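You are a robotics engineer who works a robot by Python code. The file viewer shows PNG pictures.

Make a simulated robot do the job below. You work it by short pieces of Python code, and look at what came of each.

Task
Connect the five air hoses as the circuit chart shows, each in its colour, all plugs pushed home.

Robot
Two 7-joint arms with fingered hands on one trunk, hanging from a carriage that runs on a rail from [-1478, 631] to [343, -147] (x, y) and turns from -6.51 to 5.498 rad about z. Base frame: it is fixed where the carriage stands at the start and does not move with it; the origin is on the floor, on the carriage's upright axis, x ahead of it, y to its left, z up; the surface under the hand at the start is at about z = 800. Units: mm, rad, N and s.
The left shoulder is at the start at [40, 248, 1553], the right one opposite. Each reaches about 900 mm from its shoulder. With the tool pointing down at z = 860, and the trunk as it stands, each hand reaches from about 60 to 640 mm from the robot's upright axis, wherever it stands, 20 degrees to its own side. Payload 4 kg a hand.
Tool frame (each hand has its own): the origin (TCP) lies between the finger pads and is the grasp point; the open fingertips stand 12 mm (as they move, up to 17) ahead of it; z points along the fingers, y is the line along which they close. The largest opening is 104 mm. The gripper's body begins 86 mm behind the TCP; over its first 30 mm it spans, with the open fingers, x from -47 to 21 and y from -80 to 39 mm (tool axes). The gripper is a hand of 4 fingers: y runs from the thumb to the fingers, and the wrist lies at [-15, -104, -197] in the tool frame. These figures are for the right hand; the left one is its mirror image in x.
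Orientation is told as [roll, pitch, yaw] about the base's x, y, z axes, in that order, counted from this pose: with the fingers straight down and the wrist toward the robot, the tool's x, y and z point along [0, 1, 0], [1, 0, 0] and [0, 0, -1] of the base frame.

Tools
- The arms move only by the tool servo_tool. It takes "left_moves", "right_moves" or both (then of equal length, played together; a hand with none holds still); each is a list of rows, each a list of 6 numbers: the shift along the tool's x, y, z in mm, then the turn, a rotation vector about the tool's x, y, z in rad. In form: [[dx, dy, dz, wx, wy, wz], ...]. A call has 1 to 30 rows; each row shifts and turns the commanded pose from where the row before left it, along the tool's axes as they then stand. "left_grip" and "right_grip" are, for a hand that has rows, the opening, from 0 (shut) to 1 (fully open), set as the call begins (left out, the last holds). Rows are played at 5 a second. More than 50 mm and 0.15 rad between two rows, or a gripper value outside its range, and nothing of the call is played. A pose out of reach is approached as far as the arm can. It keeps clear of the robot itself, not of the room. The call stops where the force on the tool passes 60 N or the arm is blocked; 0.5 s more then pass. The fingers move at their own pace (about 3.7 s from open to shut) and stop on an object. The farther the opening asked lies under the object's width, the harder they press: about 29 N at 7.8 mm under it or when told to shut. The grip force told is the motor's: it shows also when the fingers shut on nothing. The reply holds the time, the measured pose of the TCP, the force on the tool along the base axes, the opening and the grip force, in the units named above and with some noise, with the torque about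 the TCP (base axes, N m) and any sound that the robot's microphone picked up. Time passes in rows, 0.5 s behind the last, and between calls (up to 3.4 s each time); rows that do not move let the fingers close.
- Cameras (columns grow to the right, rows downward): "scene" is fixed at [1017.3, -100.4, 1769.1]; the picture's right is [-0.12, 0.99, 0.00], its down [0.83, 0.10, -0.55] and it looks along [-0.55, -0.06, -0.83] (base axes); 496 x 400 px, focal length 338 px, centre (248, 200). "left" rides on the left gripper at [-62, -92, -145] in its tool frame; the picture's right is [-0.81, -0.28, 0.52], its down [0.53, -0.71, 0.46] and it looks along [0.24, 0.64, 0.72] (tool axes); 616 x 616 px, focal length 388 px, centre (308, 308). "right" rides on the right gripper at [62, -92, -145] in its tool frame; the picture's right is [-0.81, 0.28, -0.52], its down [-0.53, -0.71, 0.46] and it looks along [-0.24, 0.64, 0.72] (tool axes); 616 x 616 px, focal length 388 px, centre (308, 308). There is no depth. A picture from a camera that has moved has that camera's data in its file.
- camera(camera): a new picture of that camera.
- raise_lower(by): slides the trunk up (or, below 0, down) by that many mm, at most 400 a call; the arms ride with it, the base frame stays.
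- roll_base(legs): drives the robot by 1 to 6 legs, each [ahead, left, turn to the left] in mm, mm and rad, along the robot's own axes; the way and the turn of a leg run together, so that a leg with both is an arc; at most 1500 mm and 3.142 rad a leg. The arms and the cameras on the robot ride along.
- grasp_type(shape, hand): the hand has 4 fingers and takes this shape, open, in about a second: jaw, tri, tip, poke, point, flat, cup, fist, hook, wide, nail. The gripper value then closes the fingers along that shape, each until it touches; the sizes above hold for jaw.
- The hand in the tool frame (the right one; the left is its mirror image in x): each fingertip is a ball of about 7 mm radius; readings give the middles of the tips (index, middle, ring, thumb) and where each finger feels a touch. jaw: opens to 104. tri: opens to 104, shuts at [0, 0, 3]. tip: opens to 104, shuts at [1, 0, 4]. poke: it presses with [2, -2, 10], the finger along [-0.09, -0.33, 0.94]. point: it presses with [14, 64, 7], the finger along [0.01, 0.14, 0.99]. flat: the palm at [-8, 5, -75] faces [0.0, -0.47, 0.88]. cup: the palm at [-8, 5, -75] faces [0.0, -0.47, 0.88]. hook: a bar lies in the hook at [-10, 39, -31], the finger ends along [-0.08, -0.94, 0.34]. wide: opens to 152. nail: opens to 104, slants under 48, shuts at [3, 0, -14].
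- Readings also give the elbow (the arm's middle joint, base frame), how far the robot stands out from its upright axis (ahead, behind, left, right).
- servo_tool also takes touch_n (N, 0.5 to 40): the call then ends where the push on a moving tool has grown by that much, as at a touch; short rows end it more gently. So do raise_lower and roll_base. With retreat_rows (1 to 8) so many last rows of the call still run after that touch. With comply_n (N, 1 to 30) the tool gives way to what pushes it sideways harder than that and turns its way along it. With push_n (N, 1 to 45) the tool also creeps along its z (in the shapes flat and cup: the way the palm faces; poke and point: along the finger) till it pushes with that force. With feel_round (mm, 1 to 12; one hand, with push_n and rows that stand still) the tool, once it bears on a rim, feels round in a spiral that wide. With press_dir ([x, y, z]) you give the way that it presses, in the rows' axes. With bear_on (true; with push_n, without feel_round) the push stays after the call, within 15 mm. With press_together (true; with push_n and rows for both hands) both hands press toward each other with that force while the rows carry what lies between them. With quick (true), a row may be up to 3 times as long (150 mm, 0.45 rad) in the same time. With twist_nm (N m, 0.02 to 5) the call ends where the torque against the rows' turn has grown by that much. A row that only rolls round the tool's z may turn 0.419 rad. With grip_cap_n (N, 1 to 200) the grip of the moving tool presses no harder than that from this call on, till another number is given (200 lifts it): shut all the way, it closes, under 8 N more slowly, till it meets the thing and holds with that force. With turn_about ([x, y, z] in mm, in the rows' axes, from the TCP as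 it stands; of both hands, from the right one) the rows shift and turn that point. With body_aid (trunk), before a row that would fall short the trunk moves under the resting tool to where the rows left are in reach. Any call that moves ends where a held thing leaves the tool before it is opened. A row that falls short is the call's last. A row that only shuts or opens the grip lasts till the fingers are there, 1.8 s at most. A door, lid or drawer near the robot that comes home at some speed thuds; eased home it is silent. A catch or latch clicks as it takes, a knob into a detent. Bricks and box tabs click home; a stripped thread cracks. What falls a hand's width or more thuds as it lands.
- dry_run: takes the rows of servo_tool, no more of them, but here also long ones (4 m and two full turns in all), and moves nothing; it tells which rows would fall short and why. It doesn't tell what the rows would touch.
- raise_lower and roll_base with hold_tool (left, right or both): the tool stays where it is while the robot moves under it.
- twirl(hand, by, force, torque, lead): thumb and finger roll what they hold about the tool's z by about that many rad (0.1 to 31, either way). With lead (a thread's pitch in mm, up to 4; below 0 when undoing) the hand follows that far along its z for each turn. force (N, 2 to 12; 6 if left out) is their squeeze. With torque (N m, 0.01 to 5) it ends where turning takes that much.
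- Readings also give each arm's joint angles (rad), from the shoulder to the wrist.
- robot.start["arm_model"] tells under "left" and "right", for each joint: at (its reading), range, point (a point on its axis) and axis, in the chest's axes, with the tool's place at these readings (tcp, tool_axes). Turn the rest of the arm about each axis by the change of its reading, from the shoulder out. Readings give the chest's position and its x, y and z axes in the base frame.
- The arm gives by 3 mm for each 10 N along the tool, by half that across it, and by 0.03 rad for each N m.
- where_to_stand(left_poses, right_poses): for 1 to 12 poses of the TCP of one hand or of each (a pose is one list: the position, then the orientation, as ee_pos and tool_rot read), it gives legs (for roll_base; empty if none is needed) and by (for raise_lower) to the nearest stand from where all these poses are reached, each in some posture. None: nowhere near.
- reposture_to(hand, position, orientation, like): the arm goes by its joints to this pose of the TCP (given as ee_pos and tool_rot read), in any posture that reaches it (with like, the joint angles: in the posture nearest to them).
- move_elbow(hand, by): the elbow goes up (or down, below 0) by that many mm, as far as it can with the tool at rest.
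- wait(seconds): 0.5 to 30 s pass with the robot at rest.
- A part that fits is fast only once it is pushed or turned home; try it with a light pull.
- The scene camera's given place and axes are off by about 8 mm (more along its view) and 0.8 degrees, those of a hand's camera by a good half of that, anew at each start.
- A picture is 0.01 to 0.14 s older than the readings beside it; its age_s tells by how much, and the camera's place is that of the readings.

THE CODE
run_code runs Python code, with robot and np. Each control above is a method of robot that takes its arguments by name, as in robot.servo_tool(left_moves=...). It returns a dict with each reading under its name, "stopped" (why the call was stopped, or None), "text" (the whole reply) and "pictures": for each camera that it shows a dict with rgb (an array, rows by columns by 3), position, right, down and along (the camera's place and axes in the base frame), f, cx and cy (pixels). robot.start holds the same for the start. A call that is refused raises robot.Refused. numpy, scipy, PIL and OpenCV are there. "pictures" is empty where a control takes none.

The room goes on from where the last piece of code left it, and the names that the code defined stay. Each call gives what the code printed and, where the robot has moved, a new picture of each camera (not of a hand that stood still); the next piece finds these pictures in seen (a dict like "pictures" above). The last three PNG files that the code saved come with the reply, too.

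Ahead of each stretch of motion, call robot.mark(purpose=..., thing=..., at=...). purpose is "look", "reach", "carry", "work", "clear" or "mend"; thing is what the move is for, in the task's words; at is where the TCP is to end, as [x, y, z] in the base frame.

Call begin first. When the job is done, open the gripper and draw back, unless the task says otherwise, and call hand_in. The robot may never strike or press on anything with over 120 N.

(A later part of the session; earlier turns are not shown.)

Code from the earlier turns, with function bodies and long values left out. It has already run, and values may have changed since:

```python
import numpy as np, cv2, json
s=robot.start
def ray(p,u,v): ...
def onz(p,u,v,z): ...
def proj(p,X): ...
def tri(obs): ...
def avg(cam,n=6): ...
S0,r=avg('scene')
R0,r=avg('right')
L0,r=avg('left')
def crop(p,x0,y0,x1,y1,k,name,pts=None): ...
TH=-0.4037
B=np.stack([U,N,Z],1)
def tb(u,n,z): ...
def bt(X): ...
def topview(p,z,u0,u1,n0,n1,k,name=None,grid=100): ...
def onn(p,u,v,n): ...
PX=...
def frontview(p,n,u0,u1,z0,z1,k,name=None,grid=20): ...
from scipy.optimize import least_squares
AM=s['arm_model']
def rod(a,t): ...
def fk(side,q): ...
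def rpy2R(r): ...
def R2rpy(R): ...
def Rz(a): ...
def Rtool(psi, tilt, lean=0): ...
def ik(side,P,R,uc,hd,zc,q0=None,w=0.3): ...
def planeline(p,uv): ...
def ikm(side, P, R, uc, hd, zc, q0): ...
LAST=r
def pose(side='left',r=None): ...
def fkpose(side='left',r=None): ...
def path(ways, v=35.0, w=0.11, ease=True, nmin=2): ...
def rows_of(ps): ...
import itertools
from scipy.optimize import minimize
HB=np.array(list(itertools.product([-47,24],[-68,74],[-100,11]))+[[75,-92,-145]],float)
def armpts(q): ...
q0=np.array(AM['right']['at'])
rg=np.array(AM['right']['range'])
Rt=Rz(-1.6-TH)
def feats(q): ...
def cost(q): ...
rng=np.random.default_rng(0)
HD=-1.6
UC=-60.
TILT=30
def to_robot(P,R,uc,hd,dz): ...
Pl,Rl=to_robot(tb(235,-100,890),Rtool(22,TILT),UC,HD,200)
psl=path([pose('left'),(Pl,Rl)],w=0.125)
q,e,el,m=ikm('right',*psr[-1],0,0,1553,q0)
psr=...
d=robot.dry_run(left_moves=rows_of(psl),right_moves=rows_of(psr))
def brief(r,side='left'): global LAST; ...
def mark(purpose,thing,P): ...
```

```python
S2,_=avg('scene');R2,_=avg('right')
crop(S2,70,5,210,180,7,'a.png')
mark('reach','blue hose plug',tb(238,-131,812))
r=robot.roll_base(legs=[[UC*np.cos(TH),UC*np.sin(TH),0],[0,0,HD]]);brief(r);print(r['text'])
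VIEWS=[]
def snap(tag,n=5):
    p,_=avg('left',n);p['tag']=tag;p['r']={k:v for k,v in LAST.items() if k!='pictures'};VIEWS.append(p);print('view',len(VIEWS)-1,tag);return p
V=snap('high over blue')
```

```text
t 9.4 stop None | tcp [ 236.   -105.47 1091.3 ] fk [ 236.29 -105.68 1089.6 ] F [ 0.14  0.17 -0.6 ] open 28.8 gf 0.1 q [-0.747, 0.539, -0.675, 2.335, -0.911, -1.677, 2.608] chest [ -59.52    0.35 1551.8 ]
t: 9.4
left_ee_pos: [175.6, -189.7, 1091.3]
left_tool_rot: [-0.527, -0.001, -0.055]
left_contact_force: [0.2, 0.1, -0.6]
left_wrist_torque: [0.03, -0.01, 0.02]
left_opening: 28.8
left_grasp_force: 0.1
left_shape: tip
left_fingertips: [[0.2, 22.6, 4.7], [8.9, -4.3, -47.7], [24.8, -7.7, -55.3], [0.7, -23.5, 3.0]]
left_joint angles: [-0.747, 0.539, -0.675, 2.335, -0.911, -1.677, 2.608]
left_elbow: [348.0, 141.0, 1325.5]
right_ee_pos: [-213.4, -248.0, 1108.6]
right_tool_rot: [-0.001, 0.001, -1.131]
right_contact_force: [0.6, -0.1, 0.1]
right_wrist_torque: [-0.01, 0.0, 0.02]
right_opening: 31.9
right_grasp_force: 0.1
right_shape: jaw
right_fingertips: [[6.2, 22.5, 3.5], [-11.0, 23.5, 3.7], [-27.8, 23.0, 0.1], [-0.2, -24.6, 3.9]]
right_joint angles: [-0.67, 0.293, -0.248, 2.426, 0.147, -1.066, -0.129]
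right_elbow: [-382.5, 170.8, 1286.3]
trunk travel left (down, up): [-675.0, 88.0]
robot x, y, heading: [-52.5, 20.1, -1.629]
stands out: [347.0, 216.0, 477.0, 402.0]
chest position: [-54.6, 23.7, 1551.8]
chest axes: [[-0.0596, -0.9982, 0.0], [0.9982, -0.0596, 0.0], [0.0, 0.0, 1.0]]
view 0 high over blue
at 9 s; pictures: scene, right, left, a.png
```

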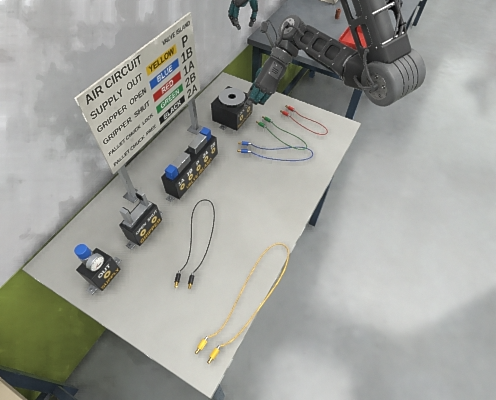

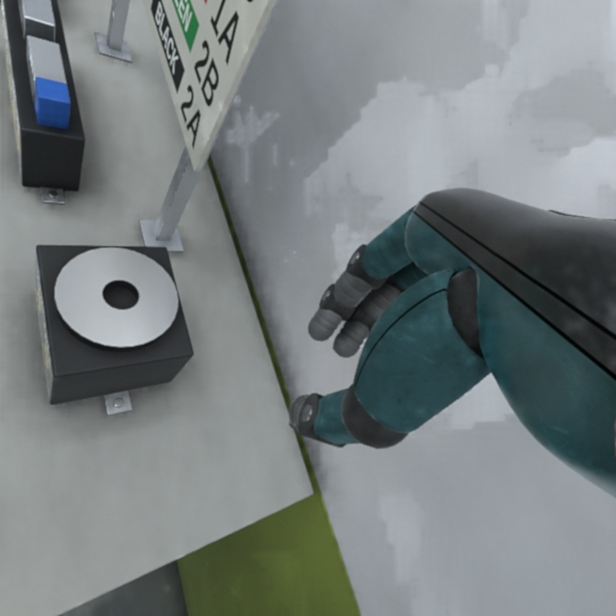

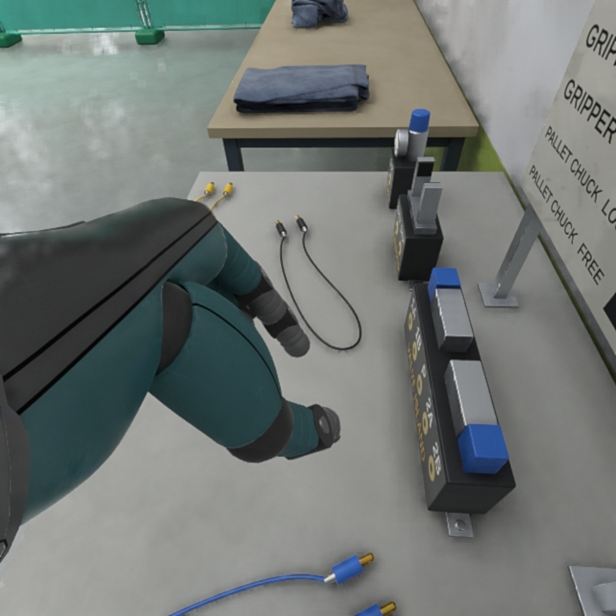

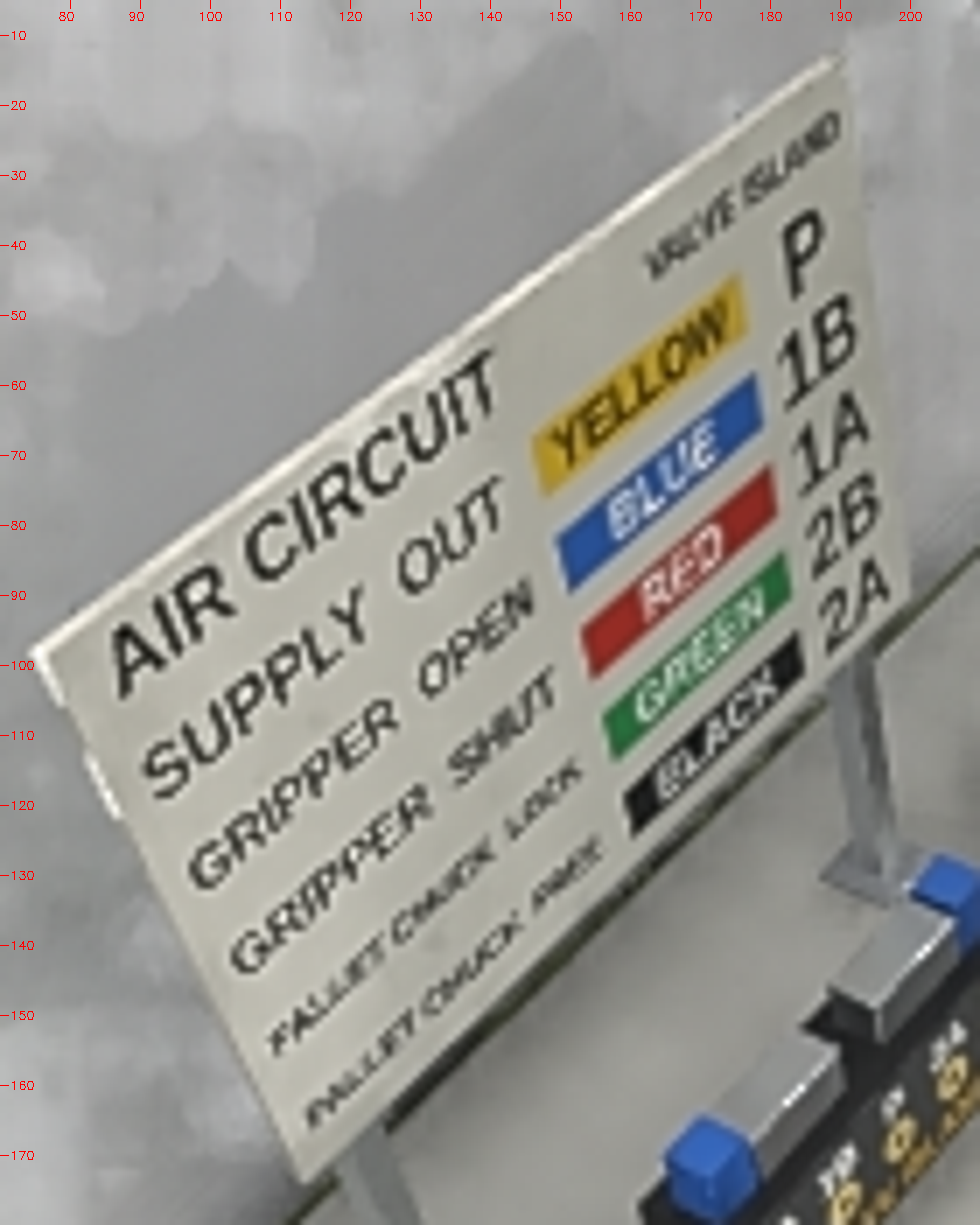

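```python
S3,_=avg('scene');R3,_=avg('right')
topview(S3,803,-150,450,-250,250,2,'a.png',50)
r=robot.raise_lower(by=-200);brief(r)
V=snap('hover blue')
crop(V,300,200,616,616,3,'b.png')
```

```text
t 12.4 stop None | tcp [ 235.81 -105.77  891.1 ] fk [ 236.08 -105.01  891.32] F [-0.07 -0.35  0.  ] open 28.8 gf 0.0 q [-0.747, 0.541, -0.675, 2.337, -0.911, -1.677, 2.606] chest [ -60.11    0.96 1352.9 ]
view 1 hover blue
at 12 s; pictures: scene, right, left, a.png, b.png
```

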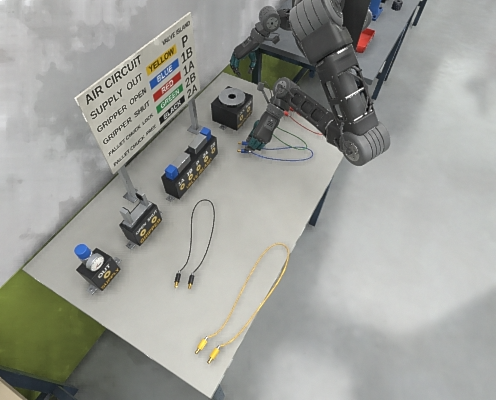

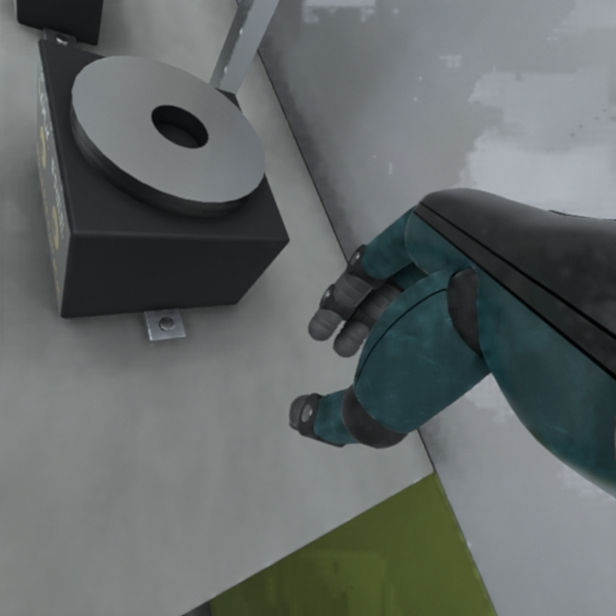

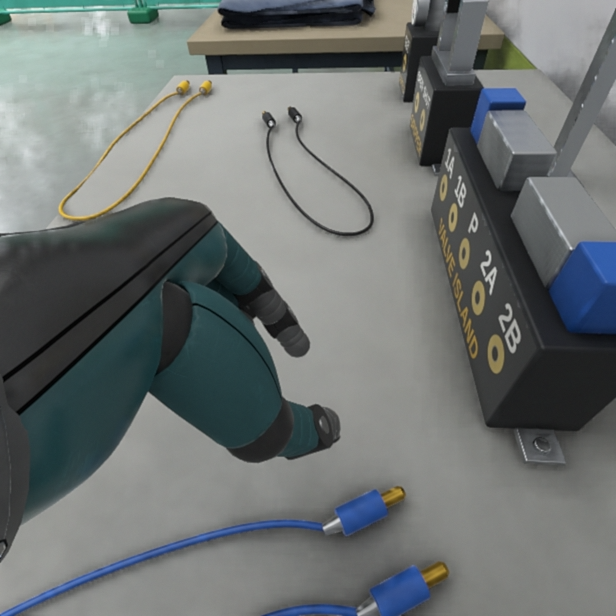

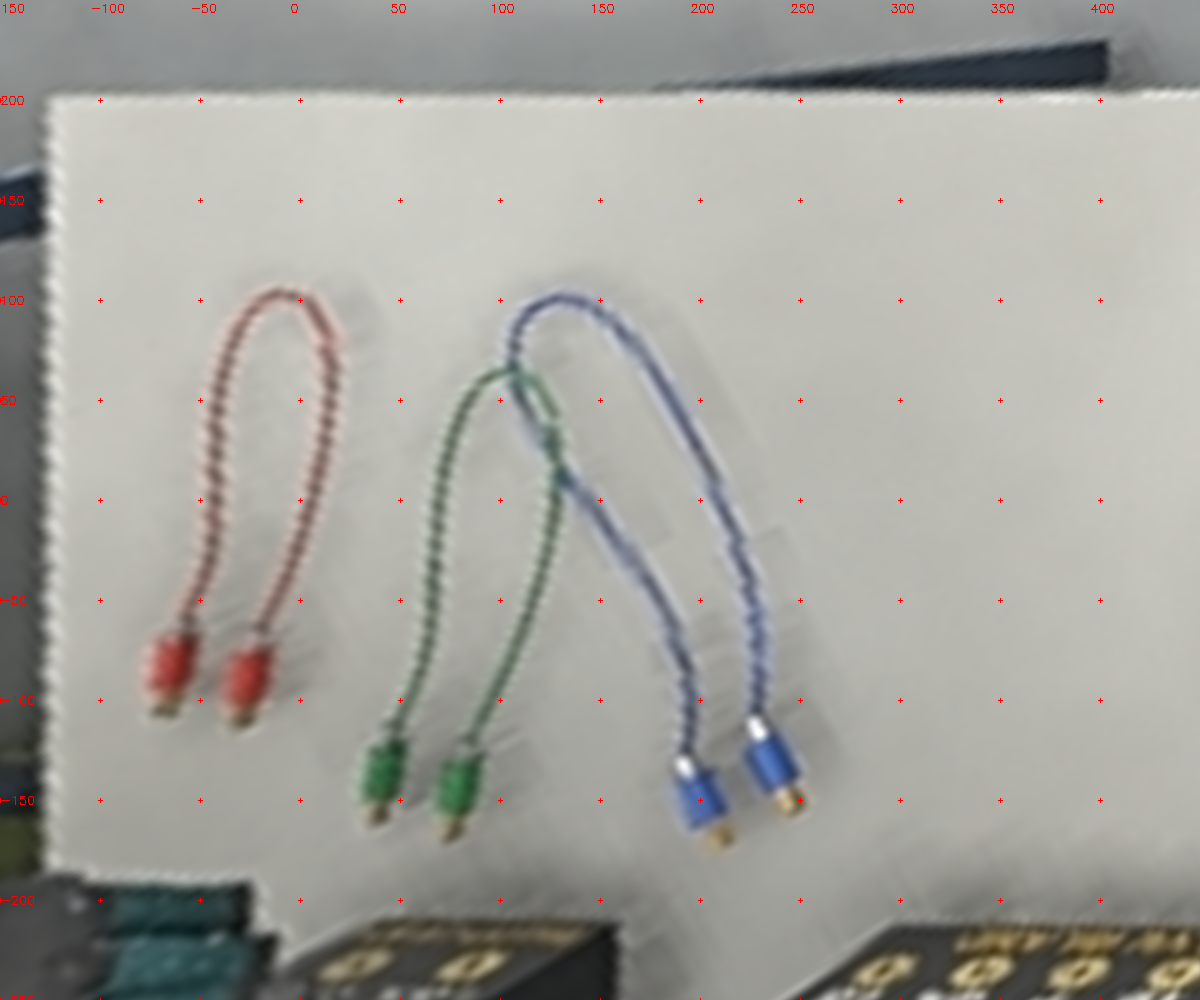

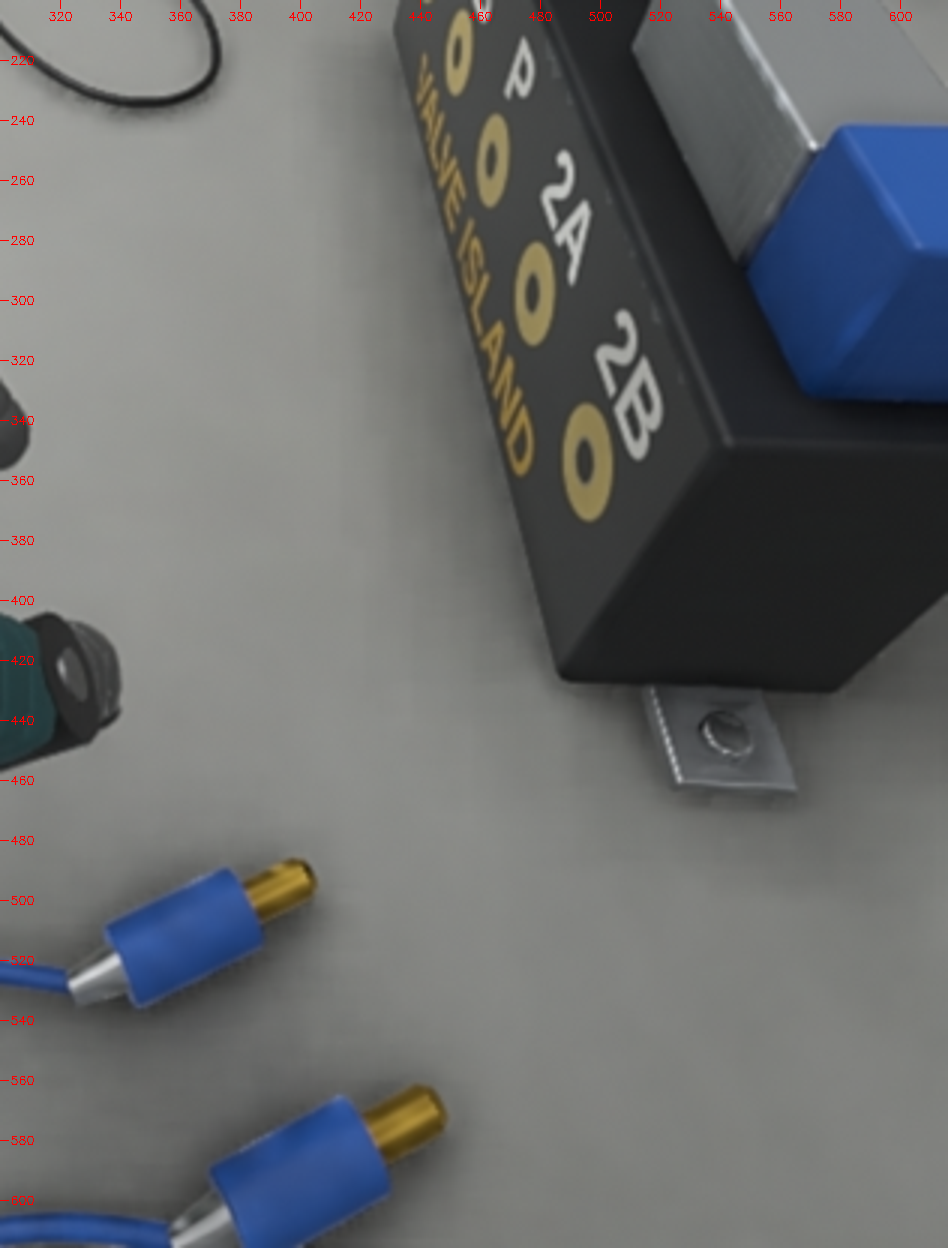

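```python
R4,_=avg('right')
from scipy import ndimage as ndi
def ring(p,u,v,hw=14,hh=26,k=4):
    x0,y0=int(u-hw),int(v-hh);a=p['rgb'][y0:y0+2*hh,x0:x0+2*hw].astype(np.float32)
    a=cv2.resize(a,None,fx=k,fy=k,interpolation=cv2.INTER_CUBIC)
    g=(a[...,0]+a[...,1])/2-a[...,2]
    cy,cx=int((v-y0)*k),int((u-x0)*k)
    th=g[max(0,cy-5*k):cy+5*k,max(0,cx-5*k):cx+5*k].max()*0.5
    m=ndi.binary_fill_holes(g>th);lab,n=ndi.label(m);l=lab[cy,cx]
    if l==0: return None
    yy,xx=np.nonzero(lab==l);C=np.cov(xx,yy);ev=np.sqrt(np.linalg.eigvalsh(C))*2/k
    return np.array([x0+(xx.mean()+.5)/k,y0+(yy.mean()+.5)/k]),ev,len(xx)/k/k/(np.pi*ev[0]*ev[1])
for uv in [(443,187),(452.5,217),(464,253),(478,298),(496,354),(423,119),(417,101),(405,61)]: print(ring(VIEWS[1],*uv))
for uv in [(410,322),(415,352),(420,385),(425,423),(432,467)]: print(ring(VIEWS[0],*uv))
for uv in [(451,556),(476,540),(366,613)]: print(ring(R2,*uv,hw=16,hh=10) if uv[1]<600 else None)
def toolpts(p,pts):
    # project tool-frame points with the camera's nominal mount
    P,R=pose('left',p['r']);Rc=np.stack([p['right'],p['down'],p['along']],1)
    return R.T@Rc,R.T@(p['position']-P)
for p in VIEWS: 
    M,t=toolpts(p,None);print(np.round(M,4).tolist(),t)
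    P,R=fkpose('left',p['r']);print(R.T@(p['position']-P))
CT=dict(position=np.array([-62,-92,-145.]),right=M[:,0],down=M[:,1],along=M[:,2],f=V['f'],cx=308,cy=308)
tips=np.array(LAST['left_fingertips'])
print(proj(CT,tips))
crop(V,240,280,360,470,7,'a.png',proj(CT,tips[[0,3]]))
crop(V,315,475,460,616,8,'b.png')
crop(VIEWS[0],310,490,490,616,8,'c.png')
```

```text
(array([443.71, 187.86]), array([ 3.7 , 13.28]), np.float64(0.998586906967437))
(array([453.06, 217.51]), array([ 4.39, 14.33]), np.float64(0.9990869179910151))
(array([464.38, 253.5 ]), array([ 5.31, 15.47]), np.float64(0.9995186468542921))
(array([478.33, 297.92]), array([ 6.57, 17.01]), np.float64(0.9996808650039446))
(array([495.94, 354.04]), array([ 8.25, 19.43]), np.float64(0.9997881835680197))
(array([422.59, 120.17]), array([ 2.29, 11.09]), np.float64(0.9633630447566568))
(array([417.06, 102.41]), array([ 2.03, 10.55]), np.float64(0.9731262349269124))
(array([404.75,  62.17]), array([1.65, 8.54]), np.float64(0.9633971285112863))
(array([410.65, 321.75]), array([2.02, 8.9 ]), np.float64(0.9440444730282496))
(array([413.03, 353.81]), array([ 4.6 , 12.88]), np.float64(0.6402244447094896))
(array([419.71, 384.63]), array([ 2.6, 10.5]), np.float64(0.9871966518739791))
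(array([423.67, 425.47]), array([ 5.15, 12.95]), np.float64(0.7275315397790546))
(array([431.76, 468.31]), array([ 3.22, 12.92]), np.float64(0.9957388551018255))
(array([452.03, 556.02]), array([3.44, 9.46]), np.float64(0.9972537558590515))
(array([475.35, 540.06]), array([2.89, 8.94]), np.float64(0.9907878557186397))
None
[[-0.811, 0.5313, 0.2454], [-0.2727, -0.7141, 0.6448], [0.5175, 0.4561, 0.724]] [ -63.79  -91.84 -144.17]
[ -64.17  -92.15 -145.81]
[[-0.8114, 0.5327, 0.2407], [-0.2769, -0.7128, 0.6443], [0.5148, 0.4562, 0.7258]] [ -62.23  -91.03 -145.32]
[ -62.9   -91.46 -144.77]
[[297.93 346.78]
 [222.68 360.84]
 [176.45 382.84]
 [322.79 429.25]]
at 12 s; pictures: a.png, b.png, c.png
```

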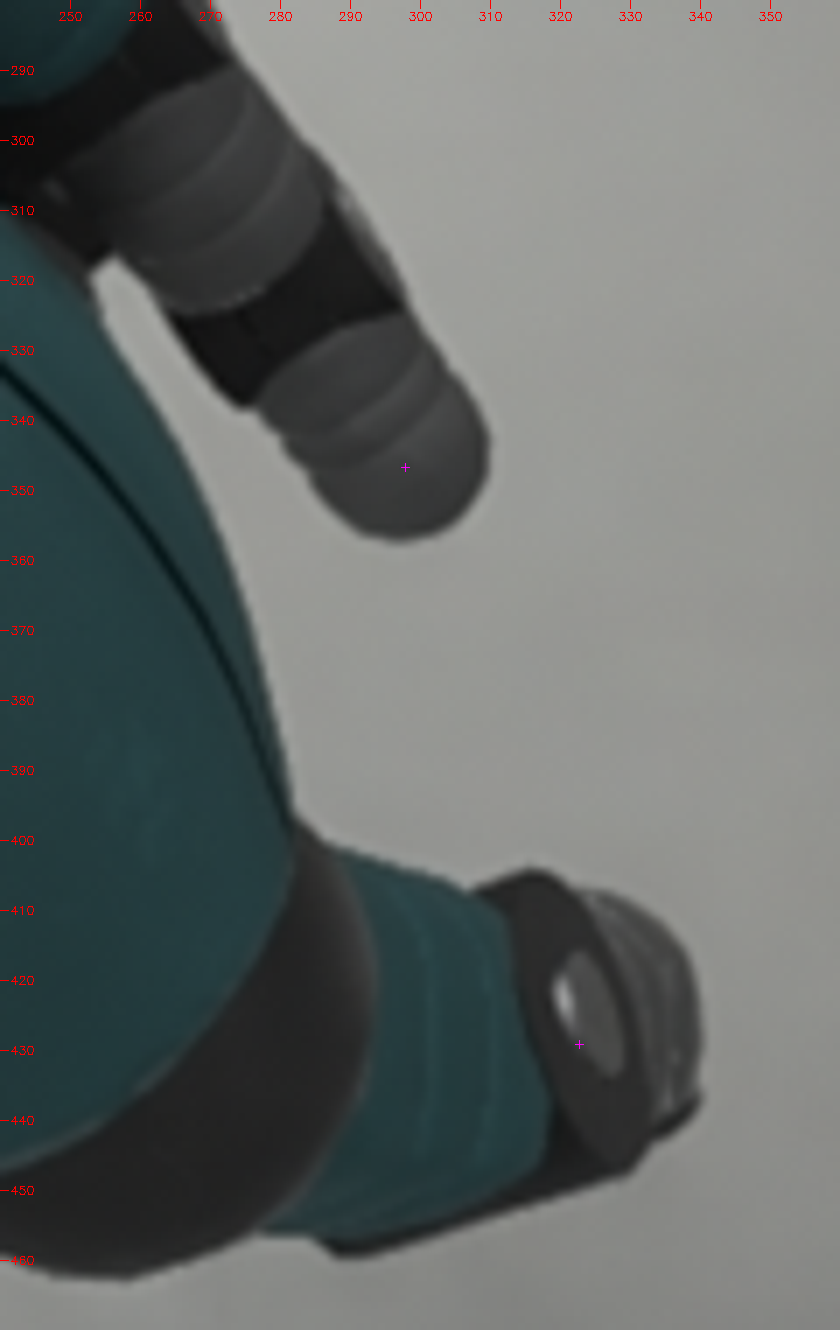

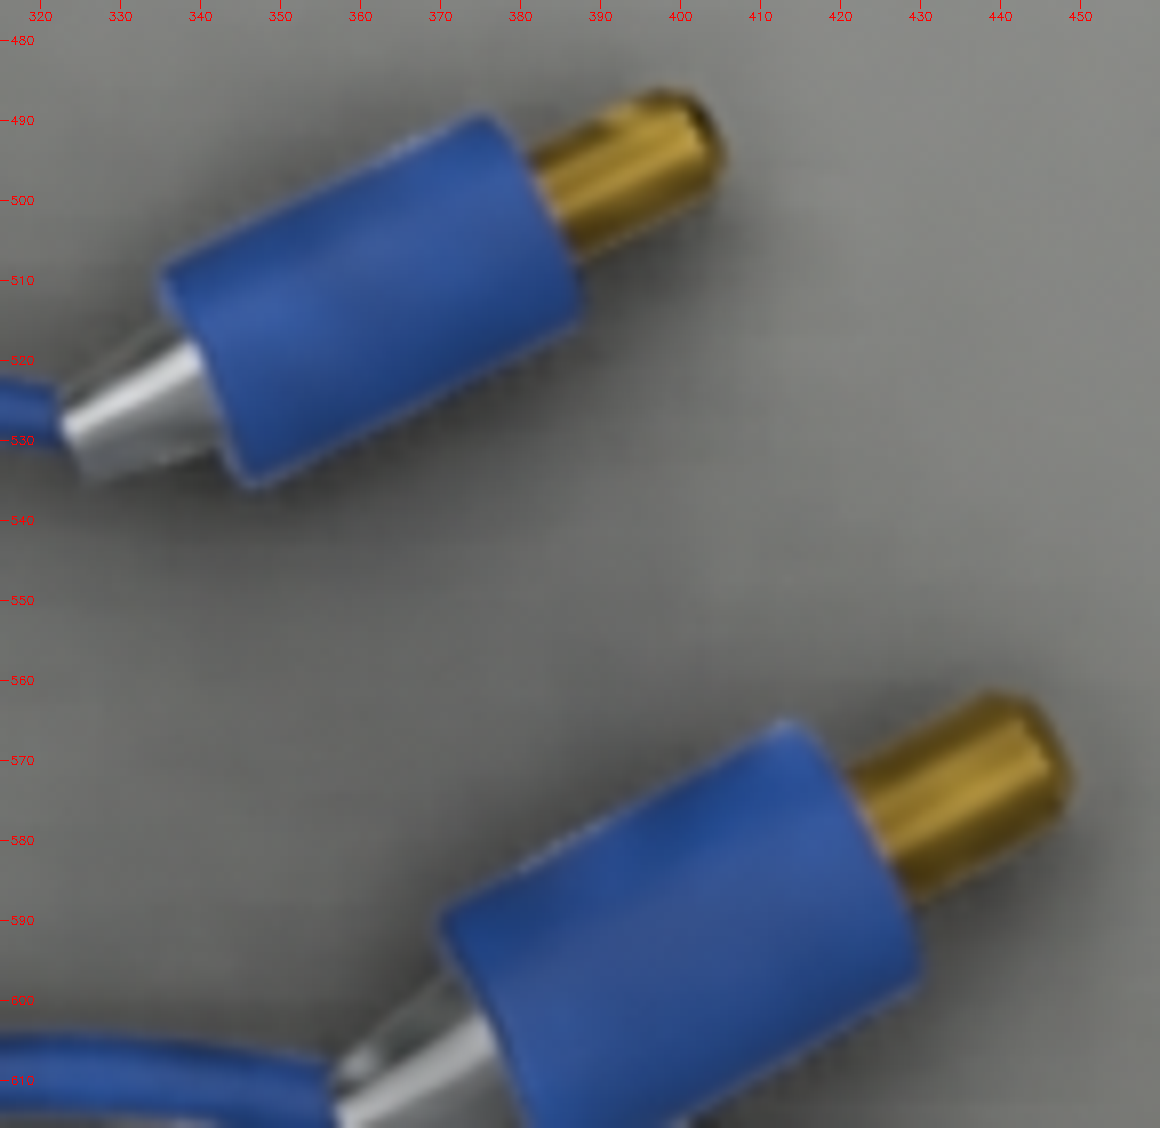

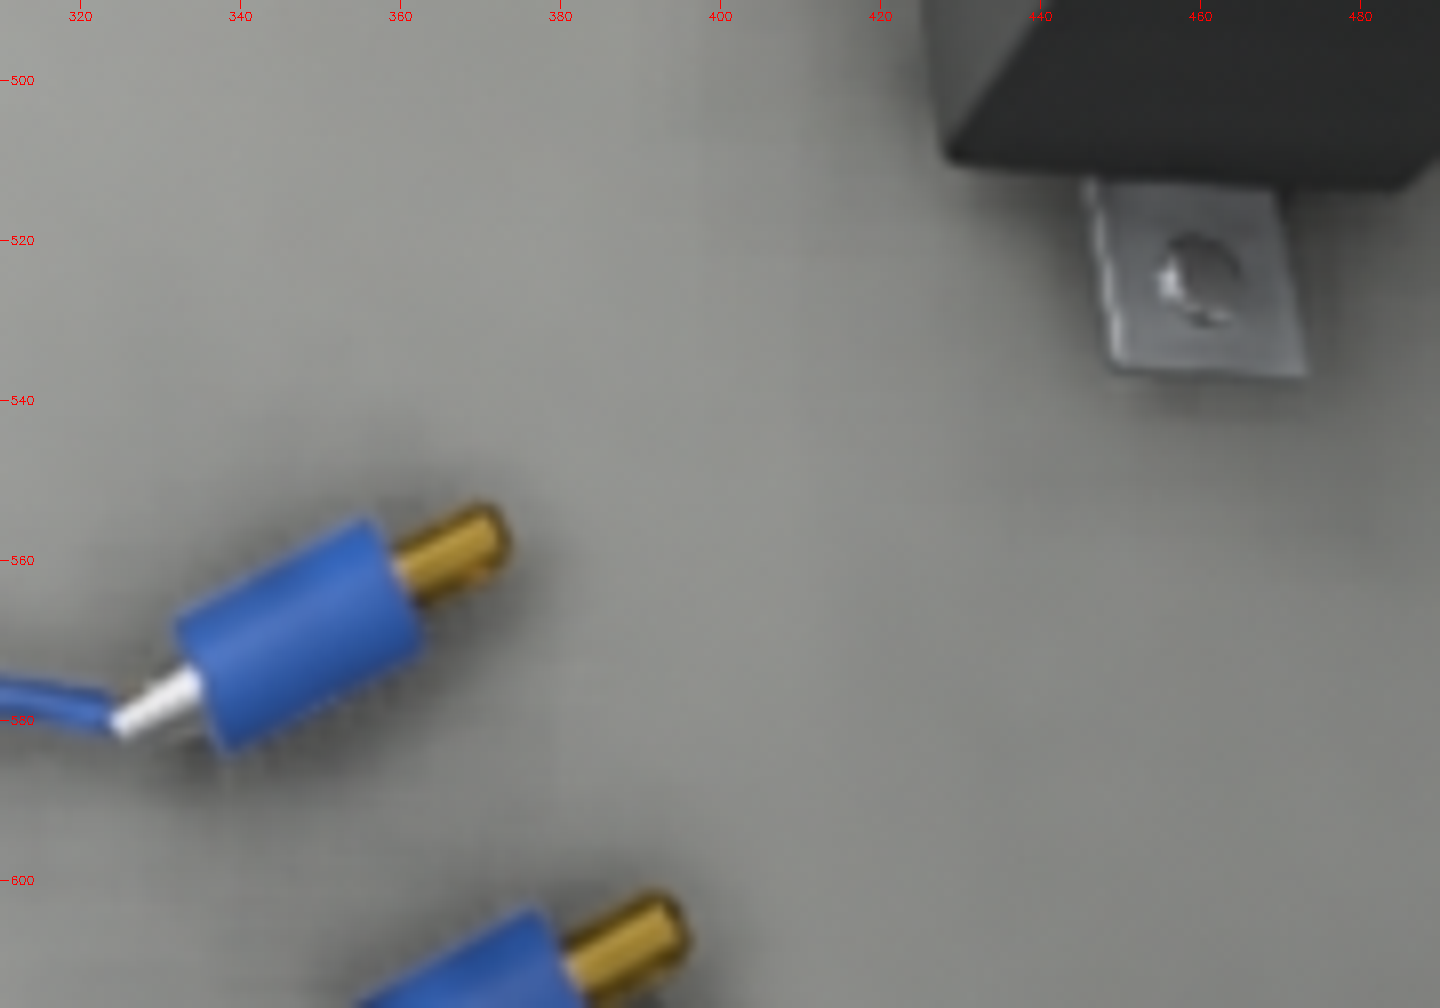

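```python
def orth(M):
    u_,_,v_=np.linalg.svd(M);return u_@v_
MNT0=dict(left=(np.array([-62,-92,-145.]),orth(np.array([[-0.811,-0.276,0.517],[0.532,-0.713,0.456],[0.243,0.644,0.725]]).T)),
          right=(np.array([62,-92,-145.]),orth(np.array([[-0.811,0.276,-0.517],[-0.532,-0.713,0.456],[-0.243,0.644,0.725]]).T)),
          scene=(S0['position'],orth(np.stack([S0['right'],S0['down'],S0['along']],1))))
CAL=dict(left=np.zeros(6),right=np.zeros(6),scene=np.zeros(6))
def rv(x):
    t=np.linalg.norm(x);return np.eye(3) if t<1e-12 else rod(x,t)
def mkcam(kind,P,R,rgb=None,cal=None,d=None):
    c=(cal or CAL)[kind];t,M=MNT0[kind];t=t+c[:3];M=M@rv(c[3:]/1000)
    if d is not None: P=P+d[:3];R=rv(d[3:]/1000)@R
    A=R@M
    return dict(position=P+R@t,right=A[:,0],down=A[:,1],along=A[:,2],f=337.8 if kind=='scene' else 387.9,cx=248. if kind=='scene' else 308.,cy=200. if kind=='scene' else 308.,rgb=rgb)
BV={}
def addview(nm,kind,p,P,R): BV[nm]=dict(kind=kind,P=np.array(P,float),R=R,rgb=p['rgb'])
addview('S','scene',S3,np.zeros(3),np.eye(3))
addview('L0','left',L0,*pose('left',s));addview('R0','right',R0,*pose('right',s))
addview('R2','right',R2,[281.3,-140.8,1108.3],rpy2R([-0.002,0.001,0.501]))
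addview('R3','right',R3,*pose('right',VIEWS[0]['r']));addview('R4','right',R4,*pose('right',VIEWS[1]['r']))
for i in range(2): addview(i,'left',VIEWS[i],*pose('left',VIEWS[i]['r']))
def colour(a,c):
    a=a.astype(np.float32);R_,G_,B_=a[...,0],a[...,1],a[...,2]
    return dict(blue=B_-R_,yellow=(R_+G_)/2-B_,red=R_-(G_+B_)/2,green=G_-(R_+B_)/2,black=150-(R_+G_+B_)/3)[c]
def cen(nm,u,v,c,w=12):
    x0,y0=max(0,int(u-w)),max(0,int(v-w));g=cv2.resize(colour(BV[nm]['rgb'][y0:y0+2*w,x0:x0+2*w],c),None,fx=4,fy=4,interpolation=cv2.INTER_CUBIC)
    lab,n=ndi.label(g>0.6*g.max());l=np.argmax(np.bincount(lab.ravel())[1:])+1;yy,xx=np.nonzero(lab==l)
    return x0+(xx.mean()+.5)/4,y0+(yy.mean()+.5)/4
OBS=[]
def ob(pt,sig,**kw):
    for k,uv in kw.items(): OBS.append((pt,int(k[1:]) if k[0]=='V' else k,np.array(uv,float),sig))
ob('cFR',1.0,S=(212,398.3),R0=(220,123),L0=(438,205),V0=(199,171.5),V1=(174,75))
ob('cBR',1.0,S=(22.3,268.3),V0=(505,172),V1=(537,70))
ob('cBL',1.2,S=(223.3,72.7),R3=(313,493),R4=(434,473))
ob('cFL',1.0,S=(360.3,123.7))
ob('scr1',0.7,V0=(460.3,525),V1=(542.5,444.5),R3=(52,195),R4=(62,41))
ob('scr2',1.0,R3=(117.5,403),R4=(166,324))
ob('chk',1.0,R3=(120.5,295),R4=(179.5,126.5),S=(232,96.4))
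ob('bb',0.4,V0=(347.5,569.3),V1=(361.3,512.5),S=cen('S',244.5,151,'blue',5))
ob('y1',0.5,S=cen('S',202.3,344,'yellow',7),R0=cen('R0',217,161,'yellow',9),L0=cen('L0',499.5,226,'yellow'),V0=cen(0,229,189,'yellow',8),V1=cen(1,206,88,'yellow',9))
ob('y2',0.5,S=cen('S',215,353.3,'yellow',7),R0=cen('R0',204,144.5,'yellow',9),L0=cen('L0',470.5,232,'yellow'),V0=cen(0,210,189,'yellow',8),V1=cen(1,183,88,'yellow',9))
for k,(u,v,n) in PX.items(): ob(k,0.3,S=(u,v))
for k,uv in dict(A1=(443.71,187.86),B1=(453.06,217.51),P=(464.38,253.5),A2=(478.33,297.92),B2=(495.94,354.04),SHUT=(422.59,120.17),OPEN=(417.06,102.41),OUT=(404.75,62.17)).items(): ob(k,0.3,V1=uv)
ob('A1',0.3,V0=(410.65,321.75));ob('P',0.3,V0=(419.71,384.63));ob('B2',0.3,V0=(431.76,468.31));ob('SHUT',0.3,R2=(452.03,556.02));ob('OPEN',0.3,R2=(475.35,540.06))
ob('LOCK',1.,R4=(42,152));ob('FREE',1.,R4=(55,227))
TIPOBS=[(np.array([0.2,22.6,4.7]),np.array([297.2,344.3]))]
PORTS=list(PX);PU={k:bt(onn(S0,*PX[k]))[0] for k in PORTS};PL=np.array([-217.,0,840,800])
circ=np.array([[12,0,0],[-12,0,0],[0,0,12],[0,0,-12.]])
def ringproj(c,X):
    q=proj(c,np.vstack([X,X+circ@B.T]));return q[0]+2*(q[1:].mean(0)-q[0])
PTS={};DV={}
def bundle(verbose=True):
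    global CAL,PU,PL
    free=sorted({o[0] for o in OBS if o[0] not in PORTS});vs=[k for k in BV if k!='S' and any(o[1]==k for o in OBS)]
    for k in free:
        if k not in PTS:
            oo=[(mkcam(BV[o[1]]['kind'],BV[o[1]]['P'],BV[o[1]]['R']),*o[2]) for o in OBS if o[0]==k]
            PTS[k]=tri(oo)[0] if len(oo)>1 else onz(*oo[0],800)
    x0=np.r_[CAL['left'],CAL['right'],CAL['scene'],PL,[PU[k] for k in PORTS],np.ravel([PTS[k] for k in free]),np.ravel([DV.get(k,np.zeros(6)) for k in vs])]
    def un(x):
        cal=dict(left=x[:6],right=x[6:12],scene=x[12:18]);pl=x[18:22];pu=dict(zip(PORTS,x[22:32]));i=32+3*len(free)
        return cal,pl,pu,dict(zip(free,x[32:i].reshape(-1,3))),dict(zip(vs,x[i:].reshape(-1,6)))
    def f(x):
        cal,pl,pu,pts,dv=un(x);cams={k:mkcam(BV[k]['kind'],BV[k]['P'],BV[k]['R'],None,cal,dv.get(k)) for k in vs+['S']}
        res=[]
        for pt,v,uv,sg in OBS:
            if pt in pu: res.append((ringproj(cams[v],tb(pu[pt],pl[0]+pl[1]/1000*(pu[pt]-400),pl[2]))-uv)/sg)
            else: res.append((proj(cams[v],pts[pt])-uv)/sg)
        ct=mkcam('left',np.zeros(3),np.eye(3),None,cal)
        for X,uv in TIPOBS: res.append((proj(ct,X)-uv)/1.0)
        res+= [cal['left']/[3,3,3,5,5,5],cal['right']/[3,3,3,5,5,5],cal['scene']/[7,7,7,9,9,9],[(pts[k][2]-pl[3])/0.5 for k in free if k in('cFR','cBR','cBL','cFL')],[(pts[k][2]-pl[3]-8)/1 for k in ('bb','y1','y2')]]
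        res+=[d/[.6,.6,.6,1.5,1.5,1.5] for d in dv.values()]
        return np.concatenate(res)
    o=least_squares(f,x0,loss='soft_l1',f_scale=2,max_nfev=25)
    CAL,PL,PU,pts,dv=un(o.x);PTS.update(pts);DV.update(dv)
    sd=np.sqrt(np.diag(np.linalg.inv(o.jac.T@o.jac)))
    print('cal',CAL,'sd left',sd[:6]);print('plane',PL,sd[18:22]);print({k:round(float(v),1) for k,v in PU.items()})
    if verbose:
        for k in free: print(k,bt(PTS[k]))
    for i,oo in enumerate(OBS):
        e=o.fun[2*i:2*i+2]
        if np.abs(e).max()>2: print('res',oo[:2],e*oo[3])
bundle()
```

```text
cal {'left': array([ 3.46,  4.74,  7.7 ,  2.8 ,  3.61, -8.09]), 'right': array([  5.46,   0.14,   5.57, -11.59,  -2.07,  -6.43]), 'scene': array([ 11.73,   5.39,   3.91,  13.23,   4.79, -13.63])} sd left [0.97 1.56 2.19 1.83 2.87 2.61]
plane [-220.26   10.21  831.01  785.33] [1.04 2.83 2.69 3.  ]
{'OUT': 863.8, 'OPEN': 702.6, 'SHUT': 647.4, 'A1': 493.2, 'B1': 444.8, 'P': 395.8, 'A2': 347.1, 'B2': 298.1, 'LOCK': 91.6, 'FREE': 35.3}
bb [ 210.03 -137.68  792.49]
cBL [-182.39 -489.81  784.7 ]
cBR [ 976.65 -477.08  785.2 ]
cFL [-135.83  203.33  785.42]
cFR [966.85 210.67 785.06]
chk [  61.85 -283.95  894.65]
scr1 [ 256.21 -252.15  794.45]
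scr2 [ -20.73 -281.13  806.4 ]
y1 [877.72 121.96 794.17]
y2 [880.04 163.56 793.91]
res ('cBR', 1) [ 2.84 -0.75]
res ('cFL', 'S') [-2.06  6.31]
at 12 s; pictures: none, as the robot has not moved
```

```python
Z0=dict(left=np.zeros(6),right=np.zeros(6),scene=np.zeros(6))
def vcam(k,cal=None,ref=True): return mkcam(BV[k]['kind'],BV[k]['P'],BV[k]['R'],BV[k]['rgb'],cal,DV.get(k) if (ref and cal is None) else None)
for pt in ['cFR','cBR','cBL','scr1','scr2','bb','y1']:
    print(pt,[(o[1],bt(onz(vcam(o[1],Z0),*o[2],800 if pt[0]=='c' else 806))[:2].round(1).tolist()) for o in OBS if o[0]==pt])
def edge(rgb,a,b,n=14,w=5):
    a=np.array(a,float);b=np.array(b,float);t=(b-a)/np.linalg.norm(b-a);nn=np.array([-t[1],t[0]]);out=[]
    for f_ in np.linspace(0.04,0.96,n):
        c=a+(b-a)*f_;ss=np.arange(-w,w+.01,0.2);prof=0
        for dt in range(-3,4):
            q=c+dt*t+ss[:,None]*nn-0.5
            prof=prof+np.stack([ndi.map_coordinates(rgb[...,ch].astype(float),[q[:,1],q[:,0]],order=1,mode='nearest') for ch in range(3)],1)
        g=np.linalg.norm(np.gradient(prof,axis=0),axis=1);g=np.maximum(g-0.5*g.max(),0);out.append((g*ss).sum()/g.sum())
    return np.array(out)
print('V1 far edge',edge(BV[1]['rgb'],(174,75),(537,70),20))
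print('V0 far edge',edge(BV[0]['rgb'],(199,171.5),(505,172),20))
print('L0 front',edge(BV['L0']['rgb'],(438,205),(495,615),20))
print('R3 back',edge(BV['R3']['rgb'],(210,170),(313,493),20,3))
print('S right',edge(BV['S']['rgb'],(22.3,268.3),(212,398.3),20,3))
print('S front',edge(BV['S']['rgb'],(360.3,123.7),(212,398.3),20,3))
topview(vcam('R3',Z0),800,-250,450,-550,0,2,'a.png',50);topview(vcam(0,Z0),800,150,1050,-550,250,1.5,'b.png',50);topview(vcam(1,Z0),800,150,1050,-550,250,1.5,'c.png',50)
```

```text
cFR [('S', [975.3, 204.7]), ('R0', [970.4, 210.5]), ('L0', [952.0, 202.9]), (0, [944.8, 204.8]), (1, [936.2, 201.7])]
cBR [('S', [976.0, -481.0]), (0, [942.6, -471.5]), (1, [928.8, -453.8])]
cBL [('S', [-128.6, -455.6]), ('R3', [-178.8, -487.4]), ('R4', [-181.5, -487.8])]
scr1 [(0, [247.0, -247.7]), (1, [248.2, -248.1]), ('R3', [255.7, -257.9]), ('R4', [257.9, -258.5])]
scr2 [('R3', [-17.4, -288.1]), ('R4', [-17.6, -289.3])]
bb [(0, [202.5, -135.1]), (1, [202.6, -135.8]), ('S', [237.7, -129.8])]
y1 [('S', [884.6, 114.8]), ('R0', [885.2, 124.3]), ('L0', [866.7, 118.7]), (0, [864.3, 118.2]), (1, [862.3, 118.8])]
V1 far edge [ 0.84  0.42  0.15 -4.28 -4.23 -4.59 -0.26 -3.5  -2.69 -4.64 -4.52 -1.92 -1.33  0.14 -2.81  3.63  3.97 -0.74 -0.49 -0.62]
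V0 far edge [ 0.34  0.21 -0.08  0.35  0.28  0.26  0.17  0.09  0.01 -0.03 -0.06 -0.11  0.17 -3.56  4.43 -0.16 -0.43 -0.32 -0.18 -0.21]
L0 front [ 1.68  1.36  0.98  0.95 -3.06 -2.12  0.04  2.42  3.33  4.05  4.55  4.31  2.87 -0.9  -0.8  -2.47 -1.24 -1.7  -1.83 -2.33]
R3 back [-0.28 -0.29 -0.38 -0.3  -0.5  -0.49 -0.57 -0.62 -0.71 -0.68 -0.7  -0.76 -0.8  -0.81 -0.91 -0.56 -0.95 -1.03 -1.   -0.94]
S right [1.14 1.63 1.32 1.37 1.23 1.29 1.33 1.3  1.67 1.37 1.39 1.24 1.31 1.78 1.23 1.2  1.1  1.2  1.22 1.1 ]
S front [-0.78 -0.77 -0.53 -0.48 -0.94 -0.69 -0.73 -0.75  0.14 -0.07 -0.88 -0.82 -0.22  0.21  0.81  0.9   1.09  0.34  1.07  0.68]
at 12 s; pictures: a.png, b.png, c.png
```

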